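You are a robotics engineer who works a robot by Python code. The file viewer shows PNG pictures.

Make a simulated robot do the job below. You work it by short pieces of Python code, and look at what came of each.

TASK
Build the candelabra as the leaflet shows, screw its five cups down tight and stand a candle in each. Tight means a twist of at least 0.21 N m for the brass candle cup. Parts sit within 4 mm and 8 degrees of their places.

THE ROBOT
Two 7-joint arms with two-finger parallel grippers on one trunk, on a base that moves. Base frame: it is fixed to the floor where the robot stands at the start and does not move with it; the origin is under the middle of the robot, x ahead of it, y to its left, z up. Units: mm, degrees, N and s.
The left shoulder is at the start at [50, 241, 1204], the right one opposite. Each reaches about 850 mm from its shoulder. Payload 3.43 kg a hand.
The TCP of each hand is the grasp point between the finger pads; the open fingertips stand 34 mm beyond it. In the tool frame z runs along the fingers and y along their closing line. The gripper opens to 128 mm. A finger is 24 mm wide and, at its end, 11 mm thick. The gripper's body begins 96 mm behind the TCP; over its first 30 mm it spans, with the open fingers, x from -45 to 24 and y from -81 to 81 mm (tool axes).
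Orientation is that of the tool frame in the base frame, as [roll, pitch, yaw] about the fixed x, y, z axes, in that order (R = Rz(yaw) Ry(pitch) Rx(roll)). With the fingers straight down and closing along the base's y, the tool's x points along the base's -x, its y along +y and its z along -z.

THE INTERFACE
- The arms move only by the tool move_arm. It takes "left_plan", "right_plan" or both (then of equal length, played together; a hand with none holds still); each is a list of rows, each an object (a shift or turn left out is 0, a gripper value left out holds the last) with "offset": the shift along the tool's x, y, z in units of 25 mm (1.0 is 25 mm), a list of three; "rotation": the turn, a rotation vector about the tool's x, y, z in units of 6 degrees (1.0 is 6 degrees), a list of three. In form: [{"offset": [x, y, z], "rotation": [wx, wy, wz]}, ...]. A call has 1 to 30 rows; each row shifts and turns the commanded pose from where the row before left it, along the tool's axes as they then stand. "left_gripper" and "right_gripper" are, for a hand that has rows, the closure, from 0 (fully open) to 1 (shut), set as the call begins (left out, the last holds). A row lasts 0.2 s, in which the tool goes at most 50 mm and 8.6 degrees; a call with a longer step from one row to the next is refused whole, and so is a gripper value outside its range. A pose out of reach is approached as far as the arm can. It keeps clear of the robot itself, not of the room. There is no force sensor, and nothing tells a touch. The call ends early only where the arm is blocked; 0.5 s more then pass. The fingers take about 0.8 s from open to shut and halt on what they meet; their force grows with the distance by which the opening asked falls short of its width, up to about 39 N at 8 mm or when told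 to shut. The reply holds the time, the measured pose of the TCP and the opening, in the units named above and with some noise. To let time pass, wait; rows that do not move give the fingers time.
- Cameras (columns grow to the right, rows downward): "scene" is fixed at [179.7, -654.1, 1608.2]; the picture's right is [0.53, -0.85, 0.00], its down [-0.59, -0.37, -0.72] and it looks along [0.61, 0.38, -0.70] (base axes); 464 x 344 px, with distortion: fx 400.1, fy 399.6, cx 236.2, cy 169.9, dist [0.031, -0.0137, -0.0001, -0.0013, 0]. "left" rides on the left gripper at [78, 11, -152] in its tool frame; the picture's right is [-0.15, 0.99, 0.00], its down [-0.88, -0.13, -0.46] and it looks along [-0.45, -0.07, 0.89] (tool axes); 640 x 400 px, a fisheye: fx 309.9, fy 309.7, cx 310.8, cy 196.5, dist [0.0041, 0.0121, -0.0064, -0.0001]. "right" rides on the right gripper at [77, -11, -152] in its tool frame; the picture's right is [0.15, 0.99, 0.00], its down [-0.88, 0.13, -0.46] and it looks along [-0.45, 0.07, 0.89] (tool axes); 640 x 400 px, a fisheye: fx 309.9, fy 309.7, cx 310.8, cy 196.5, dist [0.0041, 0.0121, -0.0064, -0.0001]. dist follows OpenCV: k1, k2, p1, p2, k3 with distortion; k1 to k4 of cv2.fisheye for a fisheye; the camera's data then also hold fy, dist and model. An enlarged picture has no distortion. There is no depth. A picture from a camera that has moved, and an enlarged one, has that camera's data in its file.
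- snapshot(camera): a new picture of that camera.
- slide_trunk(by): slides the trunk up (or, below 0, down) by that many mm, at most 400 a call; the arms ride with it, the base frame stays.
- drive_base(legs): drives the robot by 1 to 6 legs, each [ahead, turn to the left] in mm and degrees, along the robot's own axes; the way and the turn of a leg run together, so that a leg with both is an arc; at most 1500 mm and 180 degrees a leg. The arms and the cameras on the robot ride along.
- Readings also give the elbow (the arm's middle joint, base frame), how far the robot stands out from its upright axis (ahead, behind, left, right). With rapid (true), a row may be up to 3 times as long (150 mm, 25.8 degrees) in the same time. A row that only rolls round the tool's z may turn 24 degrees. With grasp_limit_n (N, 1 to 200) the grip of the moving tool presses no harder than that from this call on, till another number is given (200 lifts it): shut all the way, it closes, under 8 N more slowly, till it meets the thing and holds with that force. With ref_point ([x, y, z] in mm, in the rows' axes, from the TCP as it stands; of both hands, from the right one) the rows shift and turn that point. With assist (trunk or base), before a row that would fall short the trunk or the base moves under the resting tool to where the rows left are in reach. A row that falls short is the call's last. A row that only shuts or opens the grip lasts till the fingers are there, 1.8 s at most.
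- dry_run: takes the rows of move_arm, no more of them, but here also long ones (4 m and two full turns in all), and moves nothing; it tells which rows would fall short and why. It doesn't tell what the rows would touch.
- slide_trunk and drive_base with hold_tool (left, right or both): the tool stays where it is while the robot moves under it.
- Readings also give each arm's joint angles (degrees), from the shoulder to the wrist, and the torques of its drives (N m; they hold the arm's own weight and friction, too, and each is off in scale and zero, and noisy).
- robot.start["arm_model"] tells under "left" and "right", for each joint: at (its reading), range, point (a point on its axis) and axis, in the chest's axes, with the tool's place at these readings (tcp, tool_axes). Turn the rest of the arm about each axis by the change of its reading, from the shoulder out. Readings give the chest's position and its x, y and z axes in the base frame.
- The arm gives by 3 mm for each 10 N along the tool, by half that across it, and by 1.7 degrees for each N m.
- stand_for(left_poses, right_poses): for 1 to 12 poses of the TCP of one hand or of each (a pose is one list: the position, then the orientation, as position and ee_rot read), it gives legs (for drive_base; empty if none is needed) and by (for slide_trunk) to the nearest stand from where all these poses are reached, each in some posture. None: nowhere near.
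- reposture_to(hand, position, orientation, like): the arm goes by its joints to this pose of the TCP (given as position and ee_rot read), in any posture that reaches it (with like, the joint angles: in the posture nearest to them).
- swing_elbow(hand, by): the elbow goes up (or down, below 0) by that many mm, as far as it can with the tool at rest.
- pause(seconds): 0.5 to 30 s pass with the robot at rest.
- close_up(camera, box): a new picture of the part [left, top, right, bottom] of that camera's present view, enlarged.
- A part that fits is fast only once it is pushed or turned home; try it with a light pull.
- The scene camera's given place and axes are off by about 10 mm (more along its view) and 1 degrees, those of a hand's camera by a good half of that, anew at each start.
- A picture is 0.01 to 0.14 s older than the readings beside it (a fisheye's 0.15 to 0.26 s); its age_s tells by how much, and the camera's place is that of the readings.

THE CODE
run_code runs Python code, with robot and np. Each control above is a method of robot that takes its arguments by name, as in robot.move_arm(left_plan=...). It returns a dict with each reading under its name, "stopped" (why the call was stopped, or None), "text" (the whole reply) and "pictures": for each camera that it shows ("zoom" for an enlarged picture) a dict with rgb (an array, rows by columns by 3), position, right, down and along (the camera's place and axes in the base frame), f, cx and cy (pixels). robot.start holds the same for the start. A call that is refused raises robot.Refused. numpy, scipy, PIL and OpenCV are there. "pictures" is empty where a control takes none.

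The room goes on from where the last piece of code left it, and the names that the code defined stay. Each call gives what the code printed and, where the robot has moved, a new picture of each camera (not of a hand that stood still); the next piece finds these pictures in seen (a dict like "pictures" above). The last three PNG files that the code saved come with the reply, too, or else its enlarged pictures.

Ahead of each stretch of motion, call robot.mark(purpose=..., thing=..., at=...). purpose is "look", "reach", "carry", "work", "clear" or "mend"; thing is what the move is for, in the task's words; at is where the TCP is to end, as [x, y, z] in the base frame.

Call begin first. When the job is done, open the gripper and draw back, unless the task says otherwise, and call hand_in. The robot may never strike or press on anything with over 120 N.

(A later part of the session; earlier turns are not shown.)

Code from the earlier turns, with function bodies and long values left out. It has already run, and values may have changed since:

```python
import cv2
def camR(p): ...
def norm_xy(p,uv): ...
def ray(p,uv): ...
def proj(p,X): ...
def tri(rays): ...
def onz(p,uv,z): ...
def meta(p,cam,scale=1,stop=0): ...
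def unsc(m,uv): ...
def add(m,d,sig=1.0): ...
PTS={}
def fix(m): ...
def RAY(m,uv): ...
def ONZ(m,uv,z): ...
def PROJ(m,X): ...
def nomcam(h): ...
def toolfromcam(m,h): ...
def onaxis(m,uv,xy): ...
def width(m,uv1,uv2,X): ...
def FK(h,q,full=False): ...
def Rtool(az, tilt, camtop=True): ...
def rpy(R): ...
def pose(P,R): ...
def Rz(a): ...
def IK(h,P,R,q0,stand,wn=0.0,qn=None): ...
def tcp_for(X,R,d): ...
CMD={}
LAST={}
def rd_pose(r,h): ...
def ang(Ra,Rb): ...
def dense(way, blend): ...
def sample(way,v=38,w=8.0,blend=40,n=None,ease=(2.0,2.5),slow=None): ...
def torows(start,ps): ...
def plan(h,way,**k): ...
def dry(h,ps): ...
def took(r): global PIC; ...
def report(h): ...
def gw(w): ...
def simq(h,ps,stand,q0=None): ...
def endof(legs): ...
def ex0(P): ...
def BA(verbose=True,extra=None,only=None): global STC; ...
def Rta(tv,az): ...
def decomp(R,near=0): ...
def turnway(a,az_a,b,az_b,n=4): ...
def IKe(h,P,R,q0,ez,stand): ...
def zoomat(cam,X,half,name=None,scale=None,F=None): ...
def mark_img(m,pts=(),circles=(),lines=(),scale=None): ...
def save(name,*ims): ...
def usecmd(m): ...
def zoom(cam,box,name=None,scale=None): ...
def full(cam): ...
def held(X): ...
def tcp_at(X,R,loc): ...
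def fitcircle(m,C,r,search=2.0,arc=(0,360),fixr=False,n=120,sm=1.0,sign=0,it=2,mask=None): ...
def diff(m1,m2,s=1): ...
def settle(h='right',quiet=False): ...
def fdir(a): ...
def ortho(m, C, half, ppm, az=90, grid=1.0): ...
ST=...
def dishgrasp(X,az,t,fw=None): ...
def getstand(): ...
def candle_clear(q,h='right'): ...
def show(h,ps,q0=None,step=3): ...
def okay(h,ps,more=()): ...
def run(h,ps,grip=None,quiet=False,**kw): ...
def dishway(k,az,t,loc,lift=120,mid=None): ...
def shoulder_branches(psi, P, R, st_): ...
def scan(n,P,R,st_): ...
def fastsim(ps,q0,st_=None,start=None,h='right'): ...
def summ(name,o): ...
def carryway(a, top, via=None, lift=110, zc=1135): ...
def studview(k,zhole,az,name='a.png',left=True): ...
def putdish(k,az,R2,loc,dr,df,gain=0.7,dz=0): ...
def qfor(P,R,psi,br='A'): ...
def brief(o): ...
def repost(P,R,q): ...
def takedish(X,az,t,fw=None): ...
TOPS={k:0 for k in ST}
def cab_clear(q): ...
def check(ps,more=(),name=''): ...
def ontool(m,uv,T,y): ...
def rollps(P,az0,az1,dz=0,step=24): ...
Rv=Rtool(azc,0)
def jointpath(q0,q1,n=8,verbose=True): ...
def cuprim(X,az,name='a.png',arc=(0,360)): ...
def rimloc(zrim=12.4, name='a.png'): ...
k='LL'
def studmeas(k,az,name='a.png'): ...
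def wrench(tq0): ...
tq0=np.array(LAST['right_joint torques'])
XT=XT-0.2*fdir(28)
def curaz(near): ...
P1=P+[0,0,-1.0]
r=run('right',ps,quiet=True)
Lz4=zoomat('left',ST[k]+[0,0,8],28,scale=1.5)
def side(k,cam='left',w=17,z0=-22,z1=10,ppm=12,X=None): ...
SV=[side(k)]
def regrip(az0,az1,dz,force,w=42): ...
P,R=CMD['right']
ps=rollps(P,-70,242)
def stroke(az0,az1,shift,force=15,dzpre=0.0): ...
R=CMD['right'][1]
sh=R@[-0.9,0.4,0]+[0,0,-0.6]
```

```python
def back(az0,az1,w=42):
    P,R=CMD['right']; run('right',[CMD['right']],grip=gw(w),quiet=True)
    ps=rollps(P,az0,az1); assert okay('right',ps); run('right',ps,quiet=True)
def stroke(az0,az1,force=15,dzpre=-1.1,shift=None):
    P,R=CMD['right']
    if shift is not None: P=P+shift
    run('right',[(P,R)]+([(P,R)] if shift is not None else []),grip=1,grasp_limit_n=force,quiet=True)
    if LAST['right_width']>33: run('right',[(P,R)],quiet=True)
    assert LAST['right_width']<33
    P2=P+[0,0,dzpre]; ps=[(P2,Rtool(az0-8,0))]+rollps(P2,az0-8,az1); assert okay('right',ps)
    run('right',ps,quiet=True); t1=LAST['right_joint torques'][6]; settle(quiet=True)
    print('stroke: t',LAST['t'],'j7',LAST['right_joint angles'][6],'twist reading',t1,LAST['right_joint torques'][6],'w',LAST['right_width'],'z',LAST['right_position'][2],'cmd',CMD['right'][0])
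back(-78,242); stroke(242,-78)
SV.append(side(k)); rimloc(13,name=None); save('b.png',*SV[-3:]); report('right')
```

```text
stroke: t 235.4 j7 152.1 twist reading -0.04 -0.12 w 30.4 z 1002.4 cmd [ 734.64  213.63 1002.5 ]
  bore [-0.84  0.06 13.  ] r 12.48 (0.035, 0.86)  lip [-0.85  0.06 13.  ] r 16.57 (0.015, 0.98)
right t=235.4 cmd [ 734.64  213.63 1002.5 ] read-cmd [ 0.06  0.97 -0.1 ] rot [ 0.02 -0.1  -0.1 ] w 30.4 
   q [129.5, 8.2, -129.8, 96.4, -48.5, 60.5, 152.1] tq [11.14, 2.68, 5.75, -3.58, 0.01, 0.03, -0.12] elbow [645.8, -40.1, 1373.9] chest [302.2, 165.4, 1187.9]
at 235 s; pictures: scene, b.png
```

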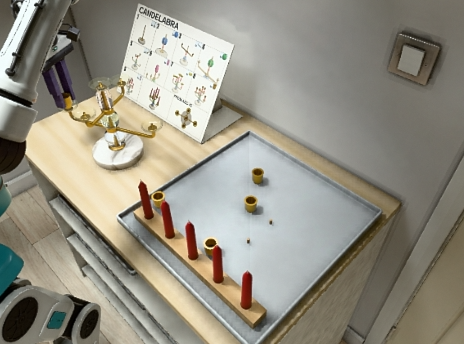

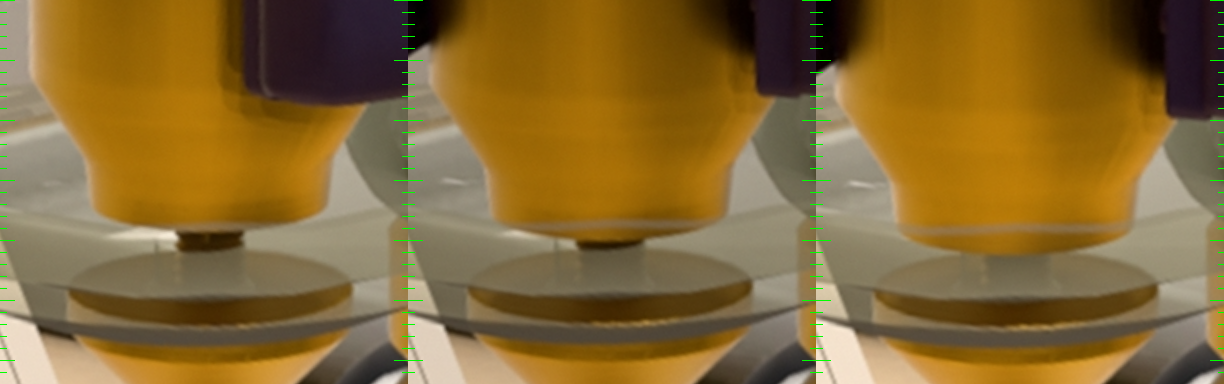

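```python
back(-78,242); stroke(242,-78,dzpre=-0.7)
SV.append(side(k)); rimloc(13,name=None); save('b.png',*SV[-3:]); report('right')
```

```text
stroke: t 244.5 j7 152.9 twist reading -0.03 -0.16 w 29.8 z 1000.8 cmd [ 734.64  213.63 1001.8 ]
  bore [-0.35 -0.01 13.  ] r 12.41 (0.029, 0.91)  lip [-0.37 -0.01 13.  ] r 16.44 (0.017, 1.0)
right t=244.5 cmd [ 734.64  213.63 1001.8 ] read-cmd [-0.24  0.77 -1.  ] rot [-0.2  -0.04 -0.1 ] w 29.8 
   q [128.6, 8.7, -128.9, 96.3, -49.7, 61.2, 152.9] tq [10.92, 3.35, 5.88, -3.33, -0.01, 0.05, -0.16] elbow [650.9, -43.9, 1370.4] chest [300.7, 165.6, 1188.2]
at 244 s; pictures: scene, b.png
```

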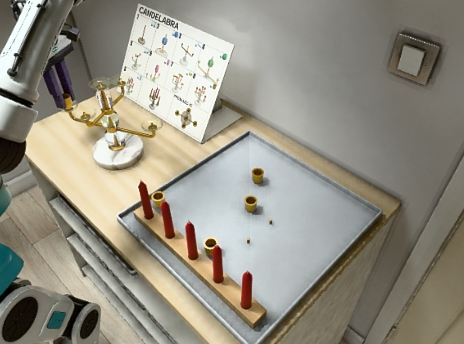

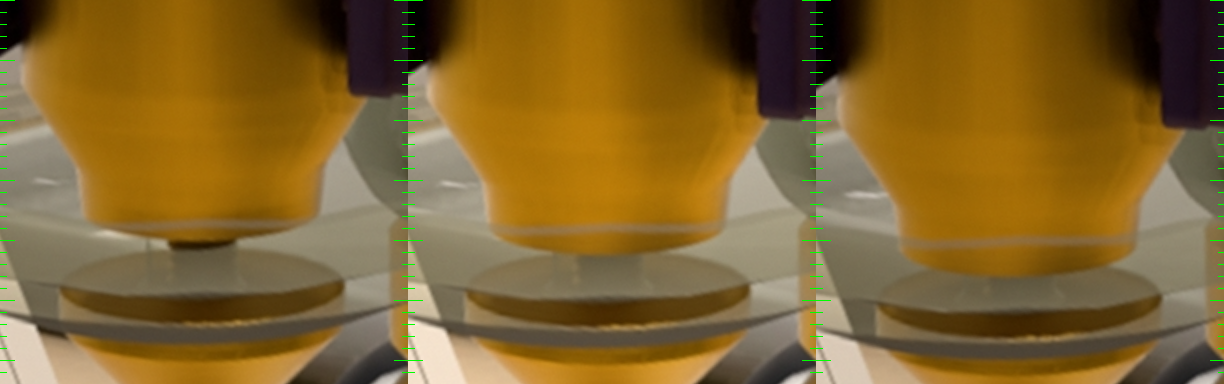

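```python
import inspect
robot.mark(purpose='work',thing='brass candle cup',at=[float(x) for x in CMD['right'][0]])
print(robot.start['arm_model']['right'] if False else '')
im0=side('LL')
back(-78,114)
print('after back',LAST['right_joint torques'][6],LAST['right_joint angles'][6])
stroke(114,18,dzpre=-0.3)
im1=side('LL'); save('a.png',im0,im1)
full('right') if False else None
```

```text
after back -0.12 -28.3
stroke: t 250.5 j7 64.3 twist reading -0.01 -0.15 w 30.3 z 1001.2 cmd [ 734.64  213.63 1001.5 ]
at 251 s; pictures: scene, right, a.png
```

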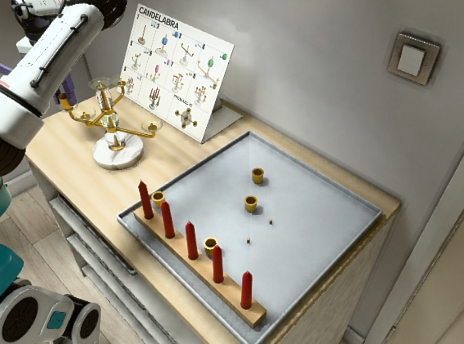

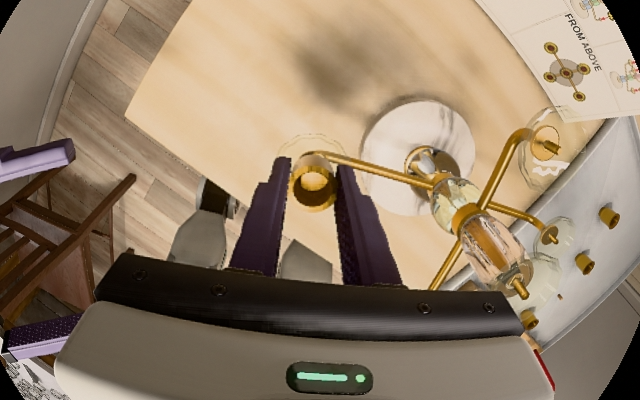

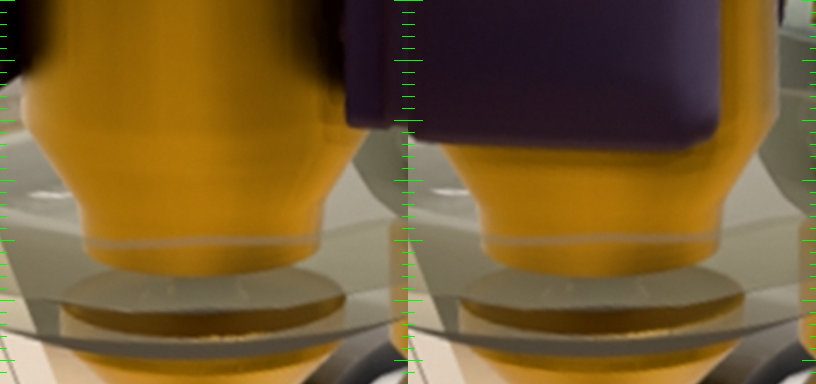

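```python
r=robot.snapshot(camera='left'); print(r.keys()); print(r['text'][:1500])
```

```text
dict_keys(['stopped', 'text', 'taken', 'pictures'])
taken
at 251 s; pictures: none, as the robot has not moved
```

```python
def tq7(n=3,h='right'):
    v=[]
    for i in range(n):
        settle(quiet=True); v.append(LAST[h+'_joint torques'][6])
    return v
P=CMD['right'][0]
ps=rollps(P,18,-78); assert okay('right',ps); run('right',ps,quiet=True); print(LAST['right_joint torques'][6],LAST['right_joint angles'][6])
print(tq7(3)); report('right')
im2=side('LL'); save('a.png',im0,im1,im2)
```

```text
-0.04 153.7
[-0.11, -0.11, -0.1]
right t=253.5 cmd [ 734.64  213.63 1001.5 ] read-cmd [ 0.96 -1.33  0.6 ] rot [-0.1  -0.02  0.1 ] w 30.3 
   q [127.8, 9.5, -127.7, 96.4, -51.1, 62.0, 153.6] tq [11.58, 2.67, 5.68, -3.3, -0.06, 0.1, -0.1] elbow [649.8, -42.7, 1368.0] chest [301.5, 164.9, 1187.7]
at 253 s; pictures: scene, right, a.png
```

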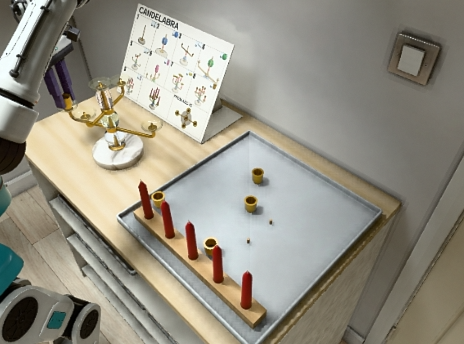

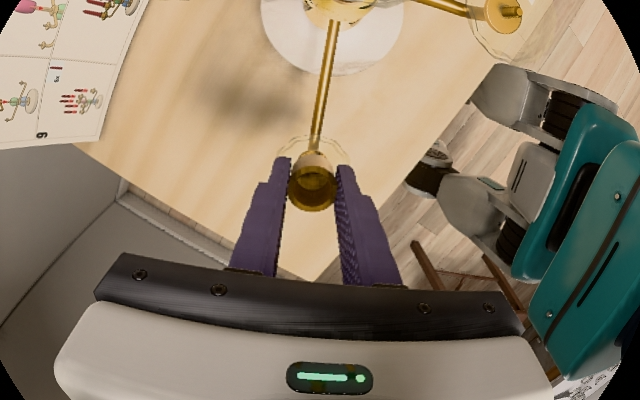

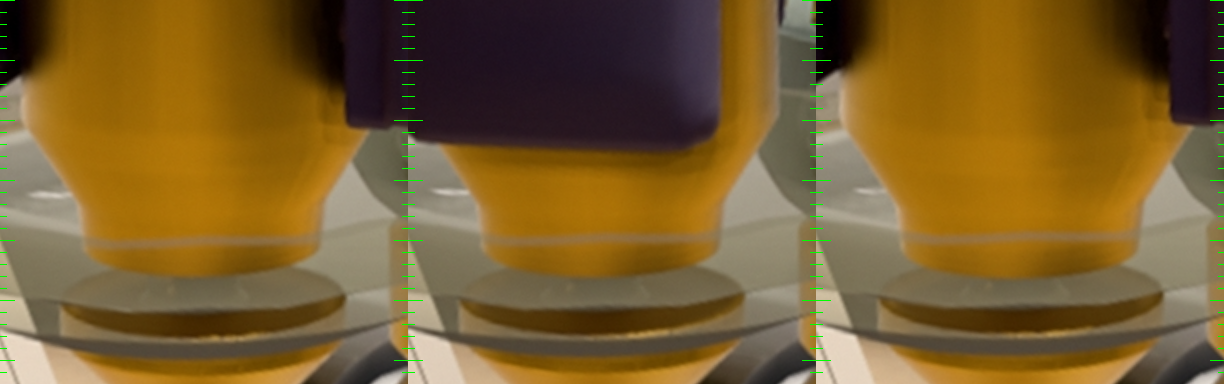

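```python
a=side('LL',w=32,z0=-30,z1=8,ppm=12); b=side('SN',w=32,z0=-30,z1=8,ppm=12)
save('a.png',a,b)
c=side('SF',w=32,z0=-30,z1=8,ppm=12); d=side('C',w=32,z0=-30,z1=8,ppm=12)
save('b.png',c,d)
m=zoomat('right',CMD['right'][0]-[0,0,25],30,'c.png',scale=1)
```

```text
at 253 s; pictures: a.png, b.png, c.png
```

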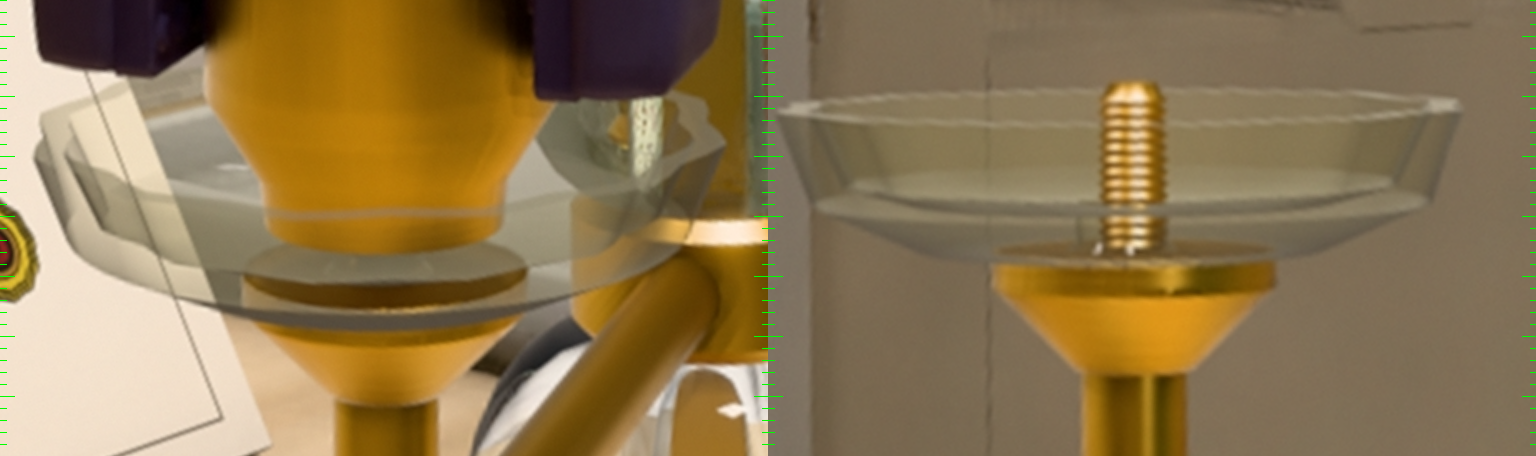

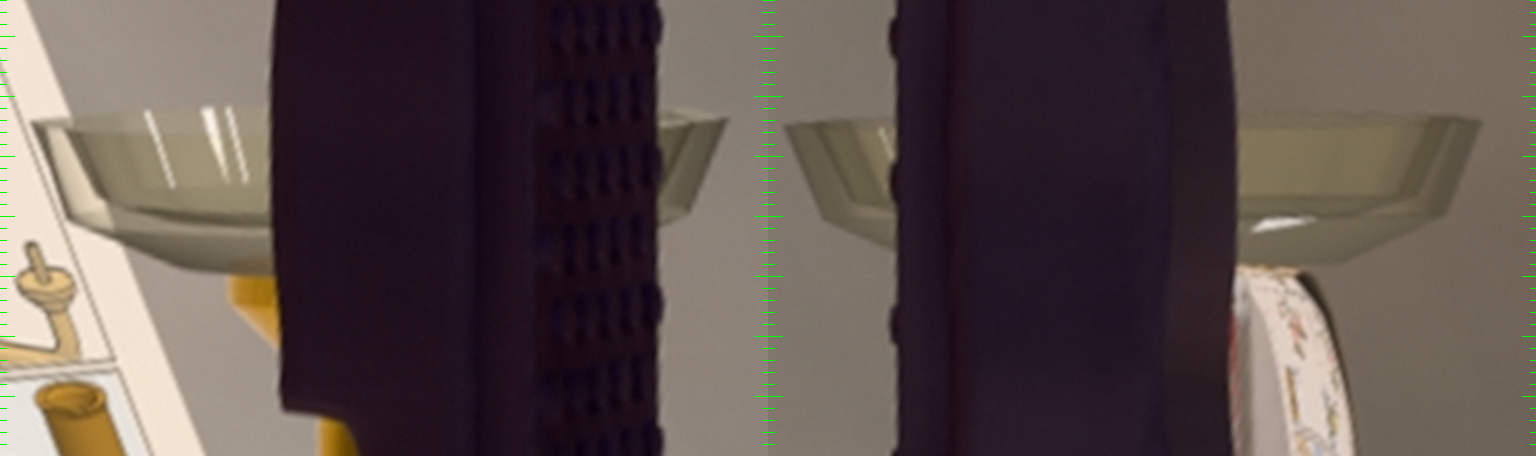

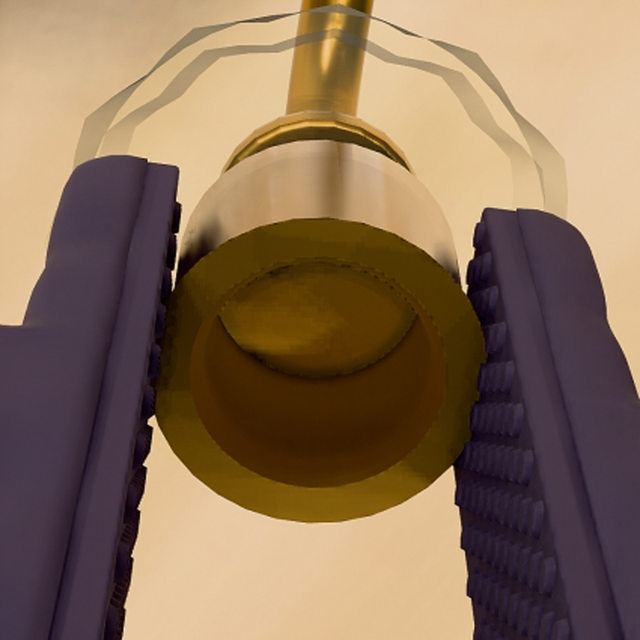

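```python
print([ (j['range']) for j in robot.start['arm_model']['right']['joints']] if 'joints' in robot.start['arm_model']['right'] else robot.start['arm_model']['right'])
def rimpolar(zrim=12.4,r0=10,r1=19,ppm=30,ppd=4):
    P,R=CMD['right']; X=P+R@[0,0,zrim]; m=zoomat('right',X,20,scale=1); az=np.degrees(np.arctan2(R[1,0],R[0,0]))
    ci=fitcircle(m,X,12.35,1.8,((az+95,az+265),(az-85,az-30),(az+30,az+85)),it=3); C=ci[0]
    a=np.radians(az+np.arange(0,360,1/ppd)); r=np.arange(r0,r1,1/ppm)
    G=C+r[:,None,None]*np.stack([np.cos(a),np.sin(a),0*a],-1)[None]
    U=PROJ(m,G.reshape(-1,3)).reshape(len(r),len(a),2).astype(np.float32)
    return cv2.remap(m['rgb'],U[...,0],U[...,1],cv2.INTER_CUBIC),m
p0,m0=rimpolar(r0=14.5,r1=18,ppm=80)
save('a.png',p0)
```

```text
{'at': [-5.82, 111.64, 31.39, 111.89, -59.92, 103.33, -147.41], 'range': [[-66.0, 170.0], [-23.0, 147.0], [-147.0, 147.0], [2.0, 144.0], [-164.0, 164.0], [-115.0, 115.0], [-172.0, 172.0]], 'point': [[50.0, -176.7, 0.0], [50.0, -241.1, 0.0], [53.5, -327.6, 34.1], [79.6, -525.5, 121.6], [165.6, -490.9, 153.5], [332.8, -383.8, 200.3], [332.8, -383.8, 145.3]], 'axis': [[0.0, -1.0, 0.0], [-0.9948, 0.0, 0.1015], [0.0374, -0.9295, 0.3669], [-0.4377, 0.3148, 0.8422], [0.8196, 0.5248, 0.2298], [-0.5393, 0.8421, 0.0], [-0.0007, -0.0004, -1.0]], 'slides': [False, False, False, False, False, False, False], 'tcp': [332.7, -383.9, -35.7], 'tool_axes': [[-1.0, -0.0008, 0.0007], [-0.0008, 1.0, -0.0004], [-0.0007, -0.0004, -1.0]]}
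at 253 s; pictures: a.png
```

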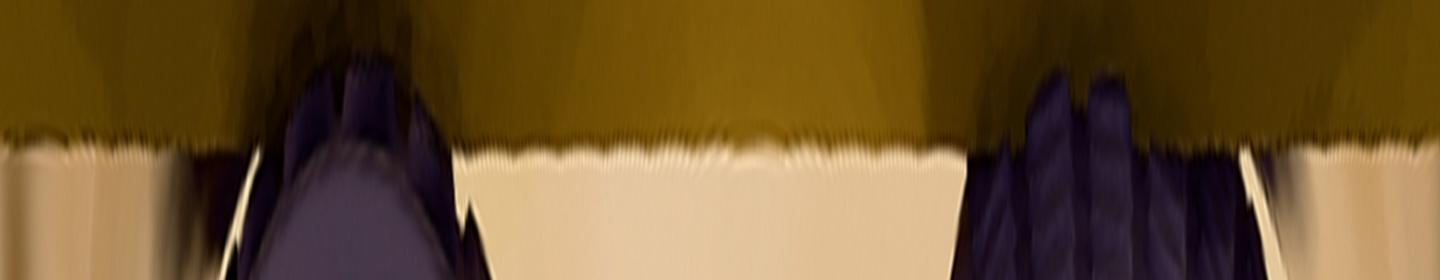

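```python
def facet(p,ppd=4,a0=122,a1=232):
    g=cv2.GaussianBlur(p.astype(np.float32).mean(2),(0,0),1.5)[:,a0*ppd:a1*ppd]
    lo=np.median(g[40:90],0); hi=np.median(g[200:250],0)
    e=((hi-g[90:200])/(hi-lo)).clip(0,1).sum(0); a=np.arange(len(e))/ppd+a0
    e=e-np.polyval(np.polyfit(a-180,e,5),a-180); w=np.hanning(len(e))
    sp={n:(e*w*np.exp(-1j*np.radians(a*n))).sum()/w.sum()*2 for n in range(16,66,2)}
    n=max(sp,key=lambda n:abs(sp[n])); return n,round(abs(sp[n]),2),round((-np.degrees(np.angle(sp[n]))/n)%(360/n),2),round((-np.degrees(np.angle(sp[32]))/32)%11.25,2)
print(facet(p0))
P,R=CMD['right']
run('right',[(P,R),(P,R)],grip=1,grasp_limit_n=25,quiet=True); print('w',LAST['right_width'],LAST['right_joint torques'][6])
run('right',[(P,Rtool(-83,0))],quiet=True); print('imm',LAST['right_joint torques'][6],LAST['right_joint angles'][6],LAST['t'])
print(tq7(3)); report('right')
p1,m1=rimpolar(r0=14.5,r1=18,ppm=80); print(facet(p1)); save('a.png',np.vstack([p0,p1]))
```

```text
(32, np.float64(2.44), np.float64(4.82), np.float64(4.82))
w 30.5 -0.08
imm 0.02 158.1 254.7
[-0.05, -0.05, -0.05]
right t=256.2 cmd [ 734.64  213.63 1001.5 ] read-cmd [0.16 0.07 0.8 ] rot [ 0.12 -0.19 -0.  ] w 30.4 
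   q [128.4, 9.0, -128.5, 96.5, -50.2, 61.2, 158.1] tq [11.33, 2.92, 5.72, -3.25, 0.12, 0.12, -0.05] elbow [650.1, -43.8, 1371.3] chest [301.5, 164.9, 1187.7]
(32, np.float64(2.41), np.float64(4.79), np.float64(4.79))
at 256 s; pictures: scene, right, a.png
```

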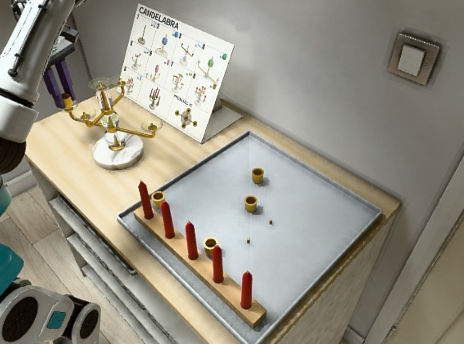

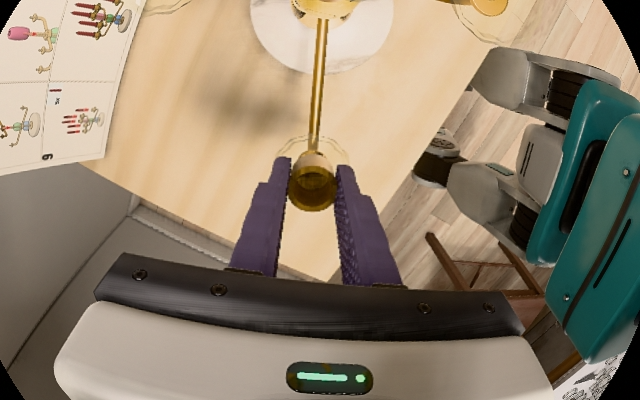

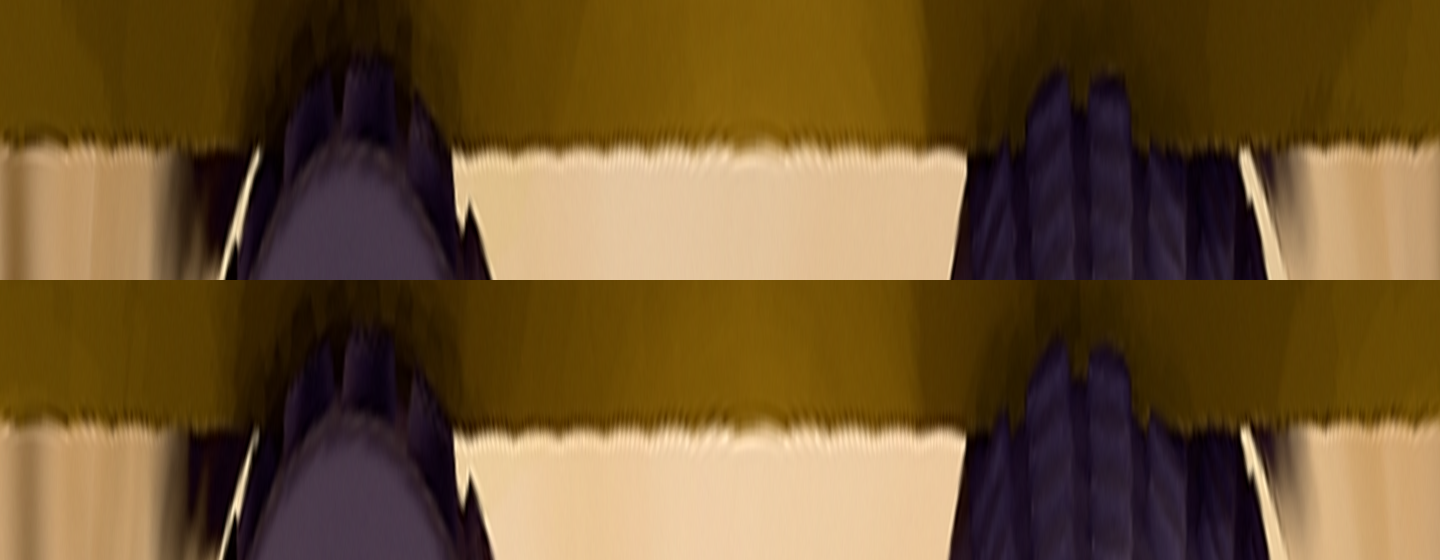

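```python
P,R=CMD['right']
ps=[(P,Rtool(-91,0))]; assert okay('right',ps)
run('right',ps,quiet=True); print('imm',LAST['right_joint torques'][6],LAST['right_joint angles'][6],LAST['t'])
print(tq7(2)); report('right')
p1,m1=rimpolar(r0=14.5,r1=18,ppm=80); print(facet(p1))
im3=side('LL'); save('a.png',im0,im2,im3)
```

```text
imm 0.04 165.3 256.8
[-0.03, -0.05]
right t=257.8 cmd [ 734.64  213.63 1001.5 ] read-cmd [-0.24 -0.43  0.5 ] rot [ 0.1 -0.3  0.2] w 30.4 
   q [129.5, 8.2, -129.8, 96.7, -48.8, 60.1, 165.3] tq [11.2, 3.01, 5.54, -3.33, 0.09, 0.13, -0.05] elbow [646.6, -42.5, 1372.9] chest [301.5, 165.0, 1187.7]
(32, np.float64(2.39), np.float64(4.98), np.float64(4.98))
at 258 s; pictures: scene, right, a.png
```

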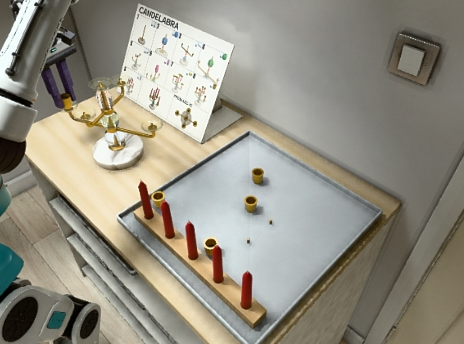

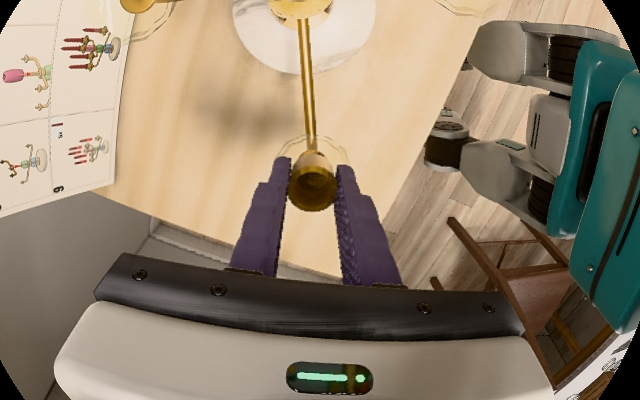

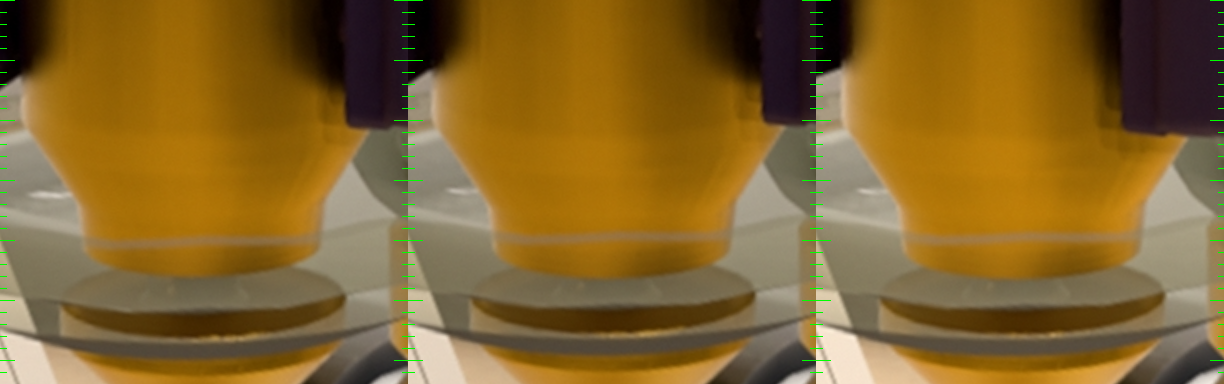

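```python
def azof(R): return np.degrees(np.arctan2(R[1,0],R[0,0]))
def tighten(az0,az1,force=22,chunk=48,goal=0.33,dzpre=0,regrip=True):
    P,R=CMD['right']
    if regrip:
        run('right',[(P,R)],grip=1,grasp_limit_n=force,quiet=True)
        if LAST['right_width']>33: run('right',[(P,R)],quiet=True)
        assert LAST['right_width']<33
    P=P+[0,0,dzpre]; az=az0; log=[]
    assert okay('right',rollps(P,az0,az1))
    while az>az1+.1:
        t=log[-1][1] if log else 0
        a2=max(az1,az-(chunk if t<0.09 else 16))
        run('right',rollps(P,az,a2),quiet=True); az=a2; log.append((az,LAST['right_joint torques'][6],LAST['t']))
        if log[-1][1]>=goal: break
    print('log',log); return az
back(-91,125)
az=tighten(125,-85,dzpre=-0.2)
print(tq7(2)); report('right')
im4=side('LL'); save('a.png',im0,im3,im4)
```

```text
log [(77, -0.16, 263.0), (29, 0.19, 263.9), (13, 0.12, 264.5), (-3, 0.27, 265.2), (-19, 0.06, 265.8), (-67, 0.14, 266.8), (-83, -0.05, 267.6), (-85, 0.11, 268.1)]
[0.05, 0.04]
right t=269.1 cmd [ 734.64  213.63 1001.3 ] read-cmd [0.96 0.67 0.7 ] rot [0.3  0.03 0.6 ] w 30.2 
   q [128.4, 9.2, -128.3, 96.4, -50.2, 61.4, 159.5] tq [11.0, 3.1, 4.67, -2.65, 0.12, 0.78, 0.04] elbow [650.4, -43.3, 1367.5] chest [301.5, 165.8, 1187.6]
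at 269 s; pictures: scene, right, a.png
```

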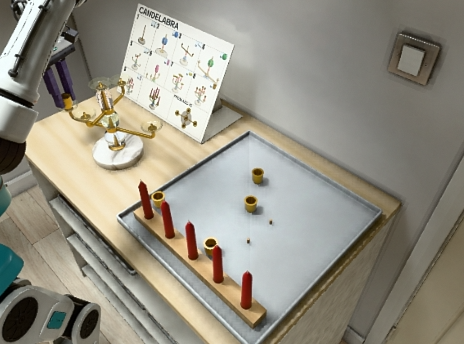

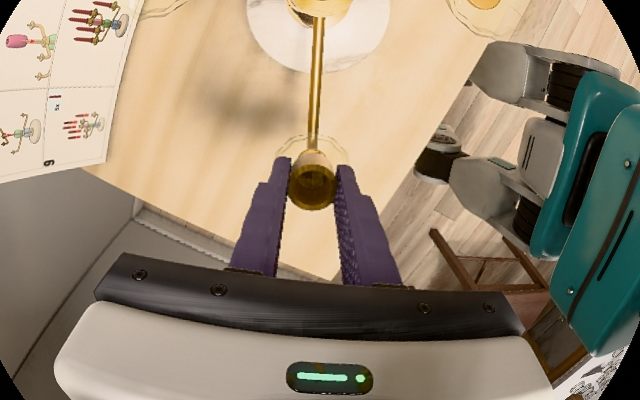

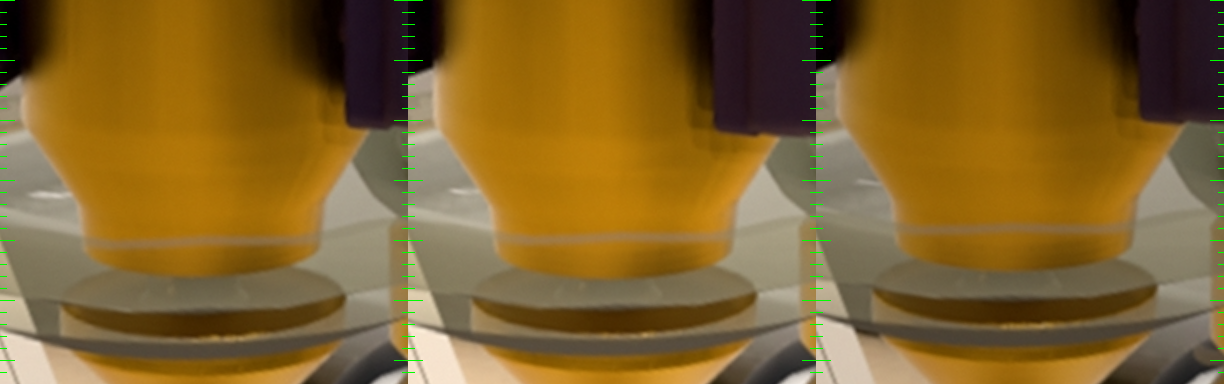

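```python
p0,m0=rimpolar(r0=14.5,r1=18,ppm=80); print(facet(p0))
P,R=CMD['right']
ps=[(P,Rtool(-87,0)),(P,Rtool(-89,0))]; assert okay('right',ps)
run('right',ps,quiet=True); print('imm',LAST['right_joint torques'],LAST['right_joint angles'][6],LAST['t'])
print(tq7(2)); report('right')
p1,m1=rimpolar(r0=14.5,r1=18,ppm=80); print(facet(p1))
im5=side('LL'); save('a.png',im3,im4,im5)
```

```text
(32, np.float64(2.54), np.float64(7.18), np.float64(7.18))
imm [11.6, 2.52, 4.95, -2.75, -0.04, 0.27, 0.0] 163.6 269.9
[-0.1, -0.07]
right t=270.9 cmd [ 734.64  213.63 1001.3 ] read-cmd [-0.64  1.17  1.  ] rot [-0.3  -0.01 -0.  ] w 29.7 
   q [128.8, 8.4, -129.1, 96.2, -49.2, 61.2, 163.6] tq [11.23, 2.83, 5.53, -3.38, -0.03, 0.1, -0.07] elbow [646.0, -39.4, 1370.0] chest [301.5, 165.6, 1187.6]
(32, np.float64(2.3), np.float64(0.63), np.float64(0.63))
at 271 s; pictures: scene, right, a.png
```

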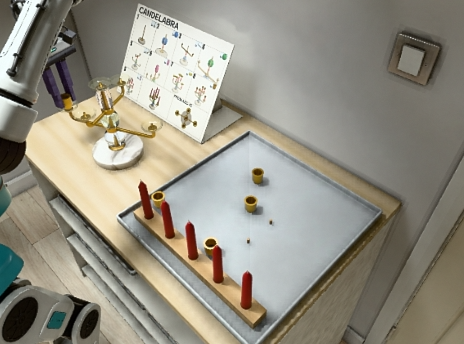

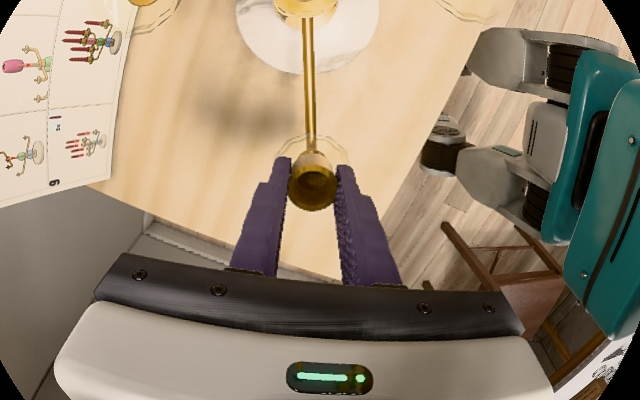

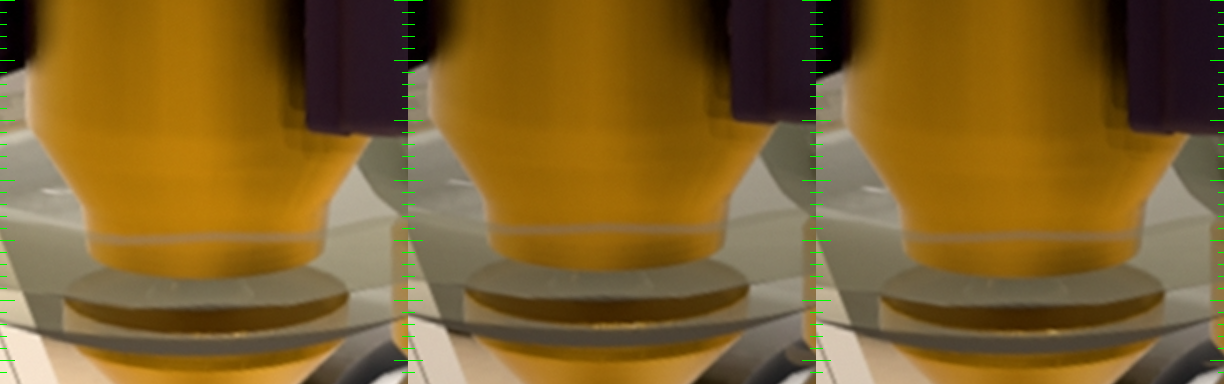

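```python
def cupangle():
    p,m=rimpolar(r0=14.5,r1=18,ppm=80); f=facet(p); 
    Pc,Rc=toolfromcam(m,'right') if False else (None,None)
    return round((f[3]+azof(CMD['right'][1]))%11.25,2),f[1]
print('cup angle',cupangle())
back(-89,-41)
P,R=CMD['right']
run('right',[(P,R)],grip=1,grasp_limit_n=32,quiet=True); print('w',LAST['right_width'],LAST['right_joint torques'][6])
print('cup angle',cupangle())
for az in (-47,-53,-59,-71,-83):
    run('right',[(P,Rtool(az,0))],quiet=True); t=LAST['right_joint torques']; settle(quiet=True)
    print(az,'imm',t[4:],'settled',LAST['right_joint torques'][4:],'w',LAST['right_width'],'cup angle',cupangle())
report('right')
im6=side('LL'); save('a.png',im3,im5,im6)
```

```text
cup angle (np.float64(1.63), np.float64(2.31))
w 29.5 -0.07
cup angle (np.float64(1.54), np.float64(2.58))
-47 imm [0.54, 0.67, 0.28] settled [0.42, 0.62, 0.19] w 30.1 cup angle (np.float64(10.53), np.float64(2.62))
-53 imm [0.44, 0.71, 0.18] settled [0.28, 0.45, 0.12] w 30.0 cup angle (np.float64(10.46), np.float64(2.74))
-59 imm [0.22, 0.75, 0.1] settled [0.07, 0.83, 0.06] w 30.1 cup angle (np.float64(10.7), np.float64(2.65))
-71 imm [0.56, 0.55, 0.29] settled [0.29, 0.73, 0.14] w 29.5 cup angle (np.float64(9.62), np.float64(2.55))
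-83 imm [0.69, 1.27, 0.4] settled [0.63, 1.03, 0.3] w 29.6 cup angle (np.float64(10.34), np.float64(2.22))
right t=278.6 cmd [ 734.64  213.63 1001.3 ] read-cmd [1.56 0.77 1.9 ] rot [ 0.31 -0.06  0.4 ] w 29.6 
   q [128.1, 9.4, -128.1, 96.3, -50.6, 61.6, 157.6] tq [10.86, 2.27, 4.36, -1.83, 0.63, 1.03, 0.3] elbow [651.2, -46.4, 1370.2] chest [301.6, 165.8, 1188.0]
at 279 s; pictures: scene, right, a.png
```

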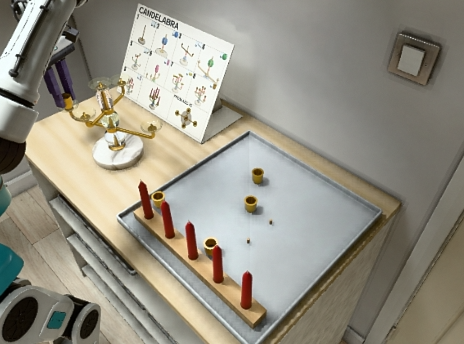

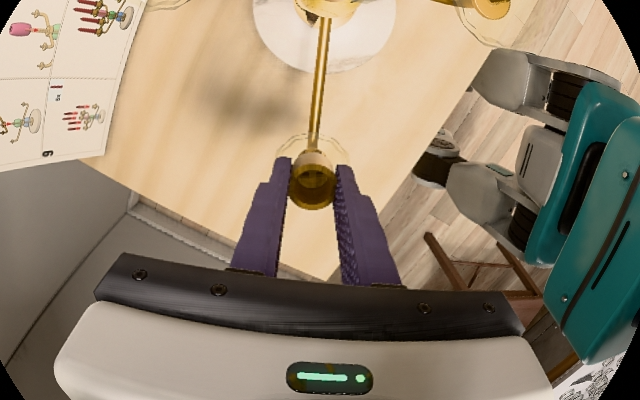

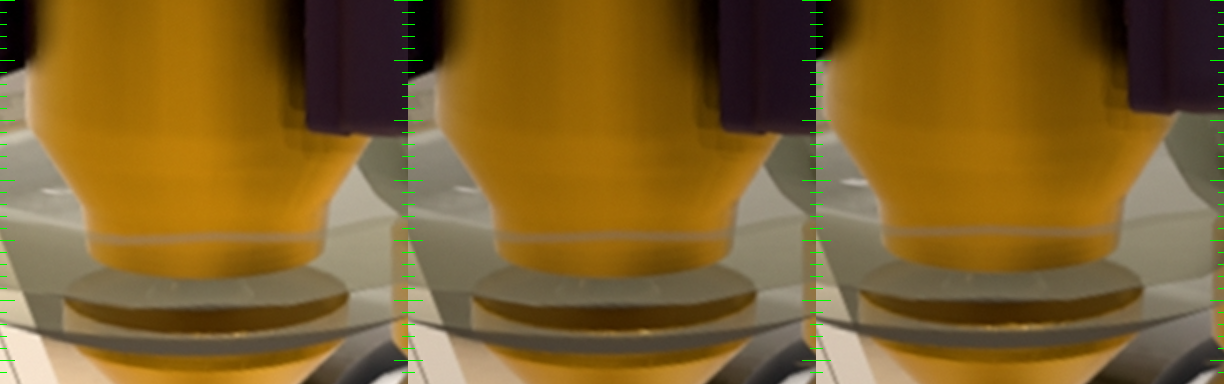

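```python
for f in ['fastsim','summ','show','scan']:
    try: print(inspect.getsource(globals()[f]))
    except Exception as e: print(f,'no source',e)
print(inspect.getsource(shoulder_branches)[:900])
m=zoom('scene',[200,150,320,270],'a.png')
m=zoom('scene',[120,0,240,150],'b.png')
```

```text
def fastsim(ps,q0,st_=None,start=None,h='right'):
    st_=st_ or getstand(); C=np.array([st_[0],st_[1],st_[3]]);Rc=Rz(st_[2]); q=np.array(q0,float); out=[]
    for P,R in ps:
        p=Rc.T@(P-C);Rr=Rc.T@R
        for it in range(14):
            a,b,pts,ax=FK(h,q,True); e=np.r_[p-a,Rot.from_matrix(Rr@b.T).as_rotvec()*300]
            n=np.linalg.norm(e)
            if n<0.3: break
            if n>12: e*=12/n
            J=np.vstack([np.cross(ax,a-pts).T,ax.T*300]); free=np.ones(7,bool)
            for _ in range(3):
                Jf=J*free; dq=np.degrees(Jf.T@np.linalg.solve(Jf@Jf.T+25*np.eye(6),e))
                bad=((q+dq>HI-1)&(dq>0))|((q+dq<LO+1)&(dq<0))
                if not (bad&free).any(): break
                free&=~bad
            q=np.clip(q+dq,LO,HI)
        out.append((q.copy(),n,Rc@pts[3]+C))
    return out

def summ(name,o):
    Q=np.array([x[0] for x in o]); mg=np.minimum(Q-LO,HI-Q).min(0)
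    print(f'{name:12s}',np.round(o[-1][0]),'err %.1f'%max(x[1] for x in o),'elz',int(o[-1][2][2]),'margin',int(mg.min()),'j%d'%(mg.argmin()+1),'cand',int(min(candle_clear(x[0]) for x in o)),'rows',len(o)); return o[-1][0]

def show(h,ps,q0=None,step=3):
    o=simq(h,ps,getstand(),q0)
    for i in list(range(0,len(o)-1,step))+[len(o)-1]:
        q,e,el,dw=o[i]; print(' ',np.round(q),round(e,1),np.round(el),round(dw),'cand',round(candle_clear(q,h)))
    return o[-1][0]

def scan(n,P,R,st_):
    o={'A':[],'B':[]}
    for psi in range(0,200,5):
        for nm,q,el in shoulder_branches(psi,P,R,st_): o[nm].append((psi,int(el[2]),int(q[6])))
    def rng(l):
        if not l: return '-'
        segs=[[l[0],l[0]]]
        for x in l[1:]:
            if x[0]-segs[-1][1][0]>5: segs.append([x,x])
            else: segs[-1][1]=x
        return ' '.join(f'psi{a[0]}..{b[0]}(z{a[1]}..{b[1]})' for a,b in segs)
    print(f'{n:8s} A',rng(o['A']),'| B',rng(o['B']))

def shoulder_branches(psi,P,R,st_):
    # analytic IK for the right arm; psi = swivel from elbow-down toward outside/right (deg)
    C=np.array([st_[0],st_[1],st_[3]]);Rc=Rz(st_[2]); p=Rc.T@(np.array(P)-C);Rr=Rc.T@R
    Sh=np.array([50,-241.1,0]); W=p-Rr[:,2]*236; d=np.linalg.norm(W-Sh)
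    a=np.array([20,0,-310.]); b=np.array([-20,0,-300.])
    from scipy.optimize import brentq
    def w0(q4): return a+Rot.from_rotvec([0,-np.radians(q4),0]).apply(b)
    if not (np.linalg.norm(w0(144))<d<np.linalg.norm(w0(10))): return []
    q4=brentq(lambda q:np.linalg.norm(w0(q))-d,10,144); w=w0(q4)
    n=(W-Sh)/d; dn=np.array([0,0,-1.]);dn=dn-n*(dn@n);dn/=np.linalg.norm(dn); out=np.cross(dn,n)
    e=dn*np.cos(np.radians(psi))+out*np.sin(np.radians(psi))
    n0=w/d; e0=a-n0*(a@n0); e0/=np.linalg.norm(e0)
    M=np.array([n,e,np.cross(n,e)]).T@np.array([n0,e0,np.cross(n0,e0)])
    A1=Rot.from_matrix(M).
at 279 s; pictures: a.png, b.png
```

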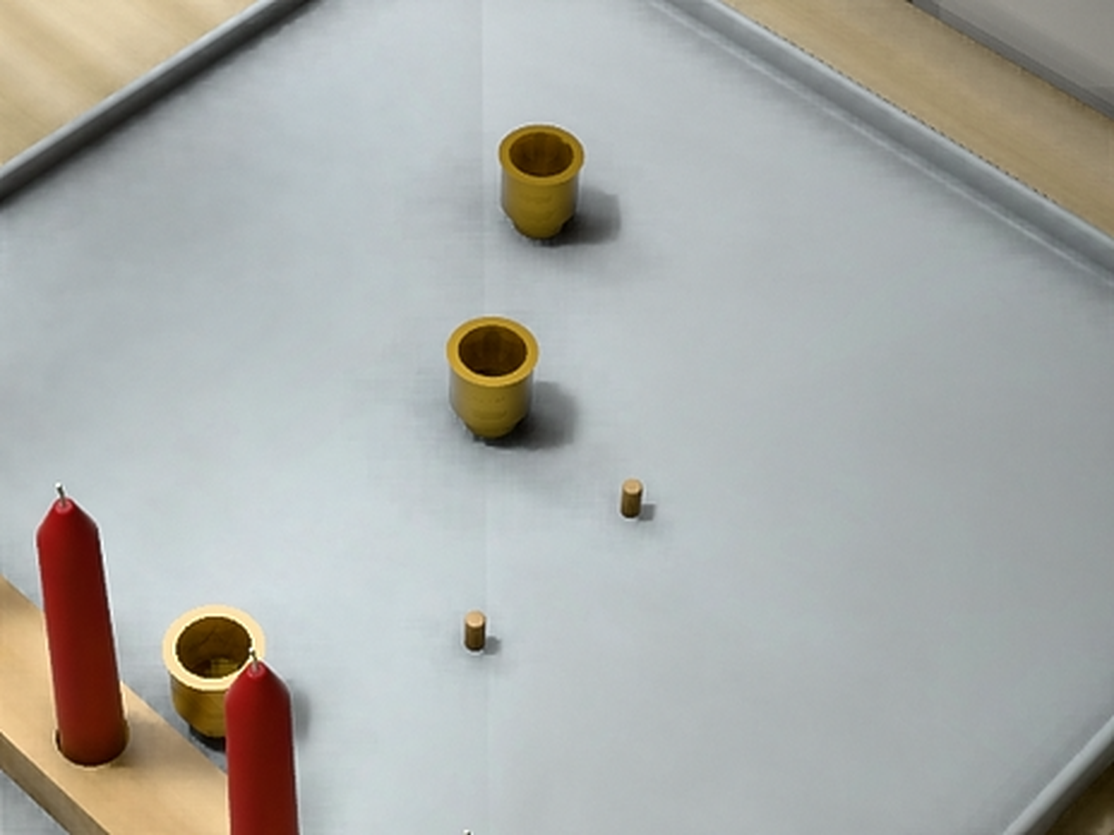

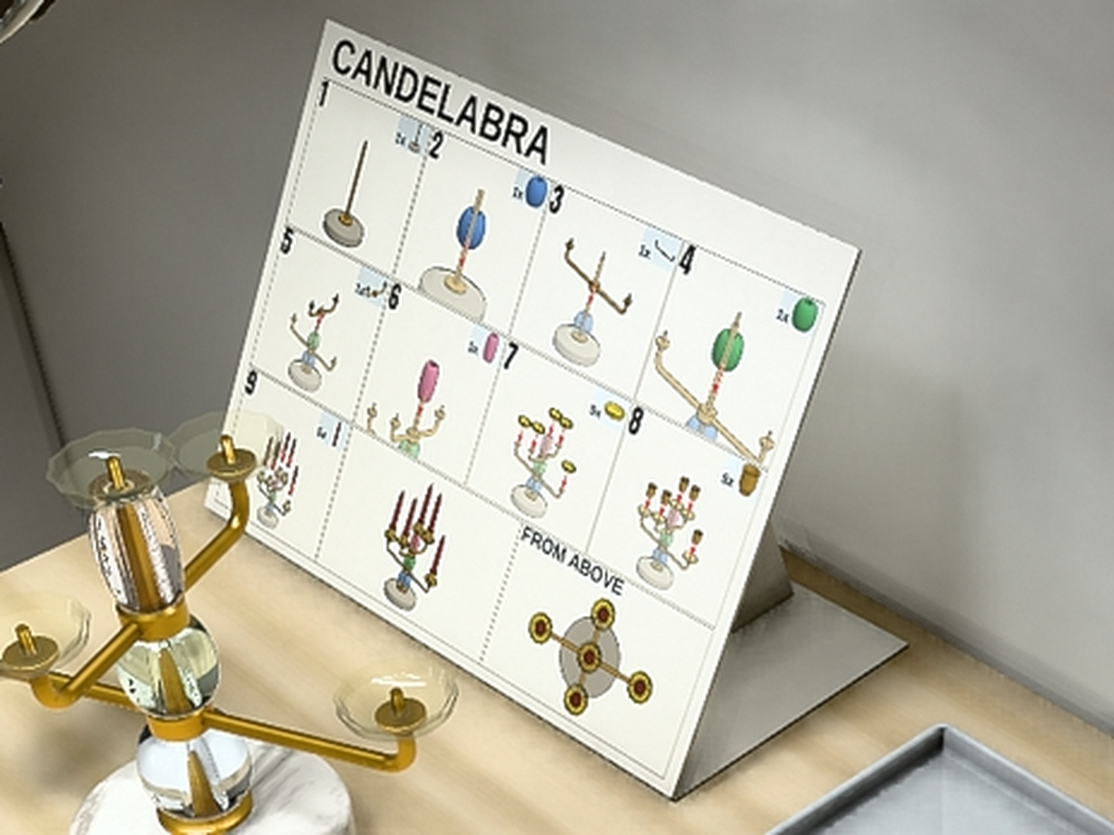

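```python
TOPS['LL']=28
st=getstand()
for c in ['cupB','cupC','cupD','cupE']:
    X=PTS[c]
    for z in (935,873):
        scan(f'{c}{z}',np.r_[X[:2],z],Rv,st)
    for psi in (70,84,100):
        q=qfor(np.r_[X[:2],935],Rv,psi); print('   ',psi,None if q is None else np.round(q))
for k in ST:
    scan(k,ST[k]+[0,0,40],Rv,st)
    for psi in (90,110,130):
        q=qfor(ST[k]+[0,0,40],Rv,psi); print('   ',psi,None if q is None else np.round(q))
```

```text
cupB935  A psi45..115(z1072..1243) | B psi110..175(z1231..1329)
cupB873  A psi20..120(z1011..1220) | B psi130..180(z1240..1292)
    70 [  55.   68.  -41.   67. -108.   99. -167.]
    84 [  74.   73.  -70.   67.  -96.   92. -165.]
    100 [ 103.   73. -112.   67.  -83.   83. -165.]
cupC935  A psi55..90(z1066..1179) psi175..195(z1374..1368) | B psi90..180(z1179..1375)
cupC873  A psi45..100(z1013..1180) psi190..195(z1334..1330) | B psi100..185(z1180..1336)
    70 [  -5.   75.   19.   87. -106.  102. -166.]
    84 [ -26.   84.   29.   87.  -96.   93. -164.]
    100 None
cupD935  A psi65..85(z1063..1155) | B psi85..150(z1155..1414)
cupD873  A psi60..95(z1015..1168) | B psi100..160(z1190..1389)
    70 [ -12.   70.   18.  134. -101.  107. -121.]
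    84 [ -34.   82.   34.  134.  -95.   94. -119.]
    100 None
cupE935  A psi65..70(z1072..1093) psi175..195(z1429..1421) | B psi65..170(z1072..1426)
cupE873  A psi55..80(z1007..1104) psi170..195(z1385..1380) | B psi55..190(z1007..1385)
    70 [ -57.   54.   71.  118. -103.  106. -164.]
    84 None
    100 None
LL       A psi70..160(z1142..1414) | B -
    90 [ 95.  20. -87.  97. -85.  95. -81.]
    110 [ 110.   18. -105.   97.  -71.   80.  -84.]
    130 [ 124.   12. -123.   97.  -56.   66.  -91.]
LR       A psi70..120(z1135..1331) | B psi105..140(z1275..1393)
    90 [ 100.   62.  -93.  108.  -84.   94. -112.]
    110 [ 129.   56. -130.  108.  -72.   78. -115.]
    130 None
SF       A psi75..140(z1198..1385) | B -
    90 [ 102.   33.  -88.   83.  -81.  100. -107.]
    110 [ 117.   31. -111.   83.  -66.   87. -111.]
    130 [ 130.   24. -132.   83.  -50.   76. -118.]
SN       A psi75..140(z1184..1433) | B psi100..130(z1289..1403)
    90 [105.  47. -83. 123. -72.  99. -81.]
    110 [ 129.   45. -111.  123.  -63.   83.  -88.]
    130 [ 148.   35. -134.  123.  -51.   68.  -98.]
C        A psi80..140(z1229..1425) | B psi100..115(z1301..1353)
    90 [108.  40. -85. 102. -73. 103. -94.]
    110 [ 127.   38. -111.  102.  -61.   88. -100.]
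    130 [ 143.   30. -132.  102.  -48.   75. -110.]
at 279 s; pictures: none, as the robot has not moved
```

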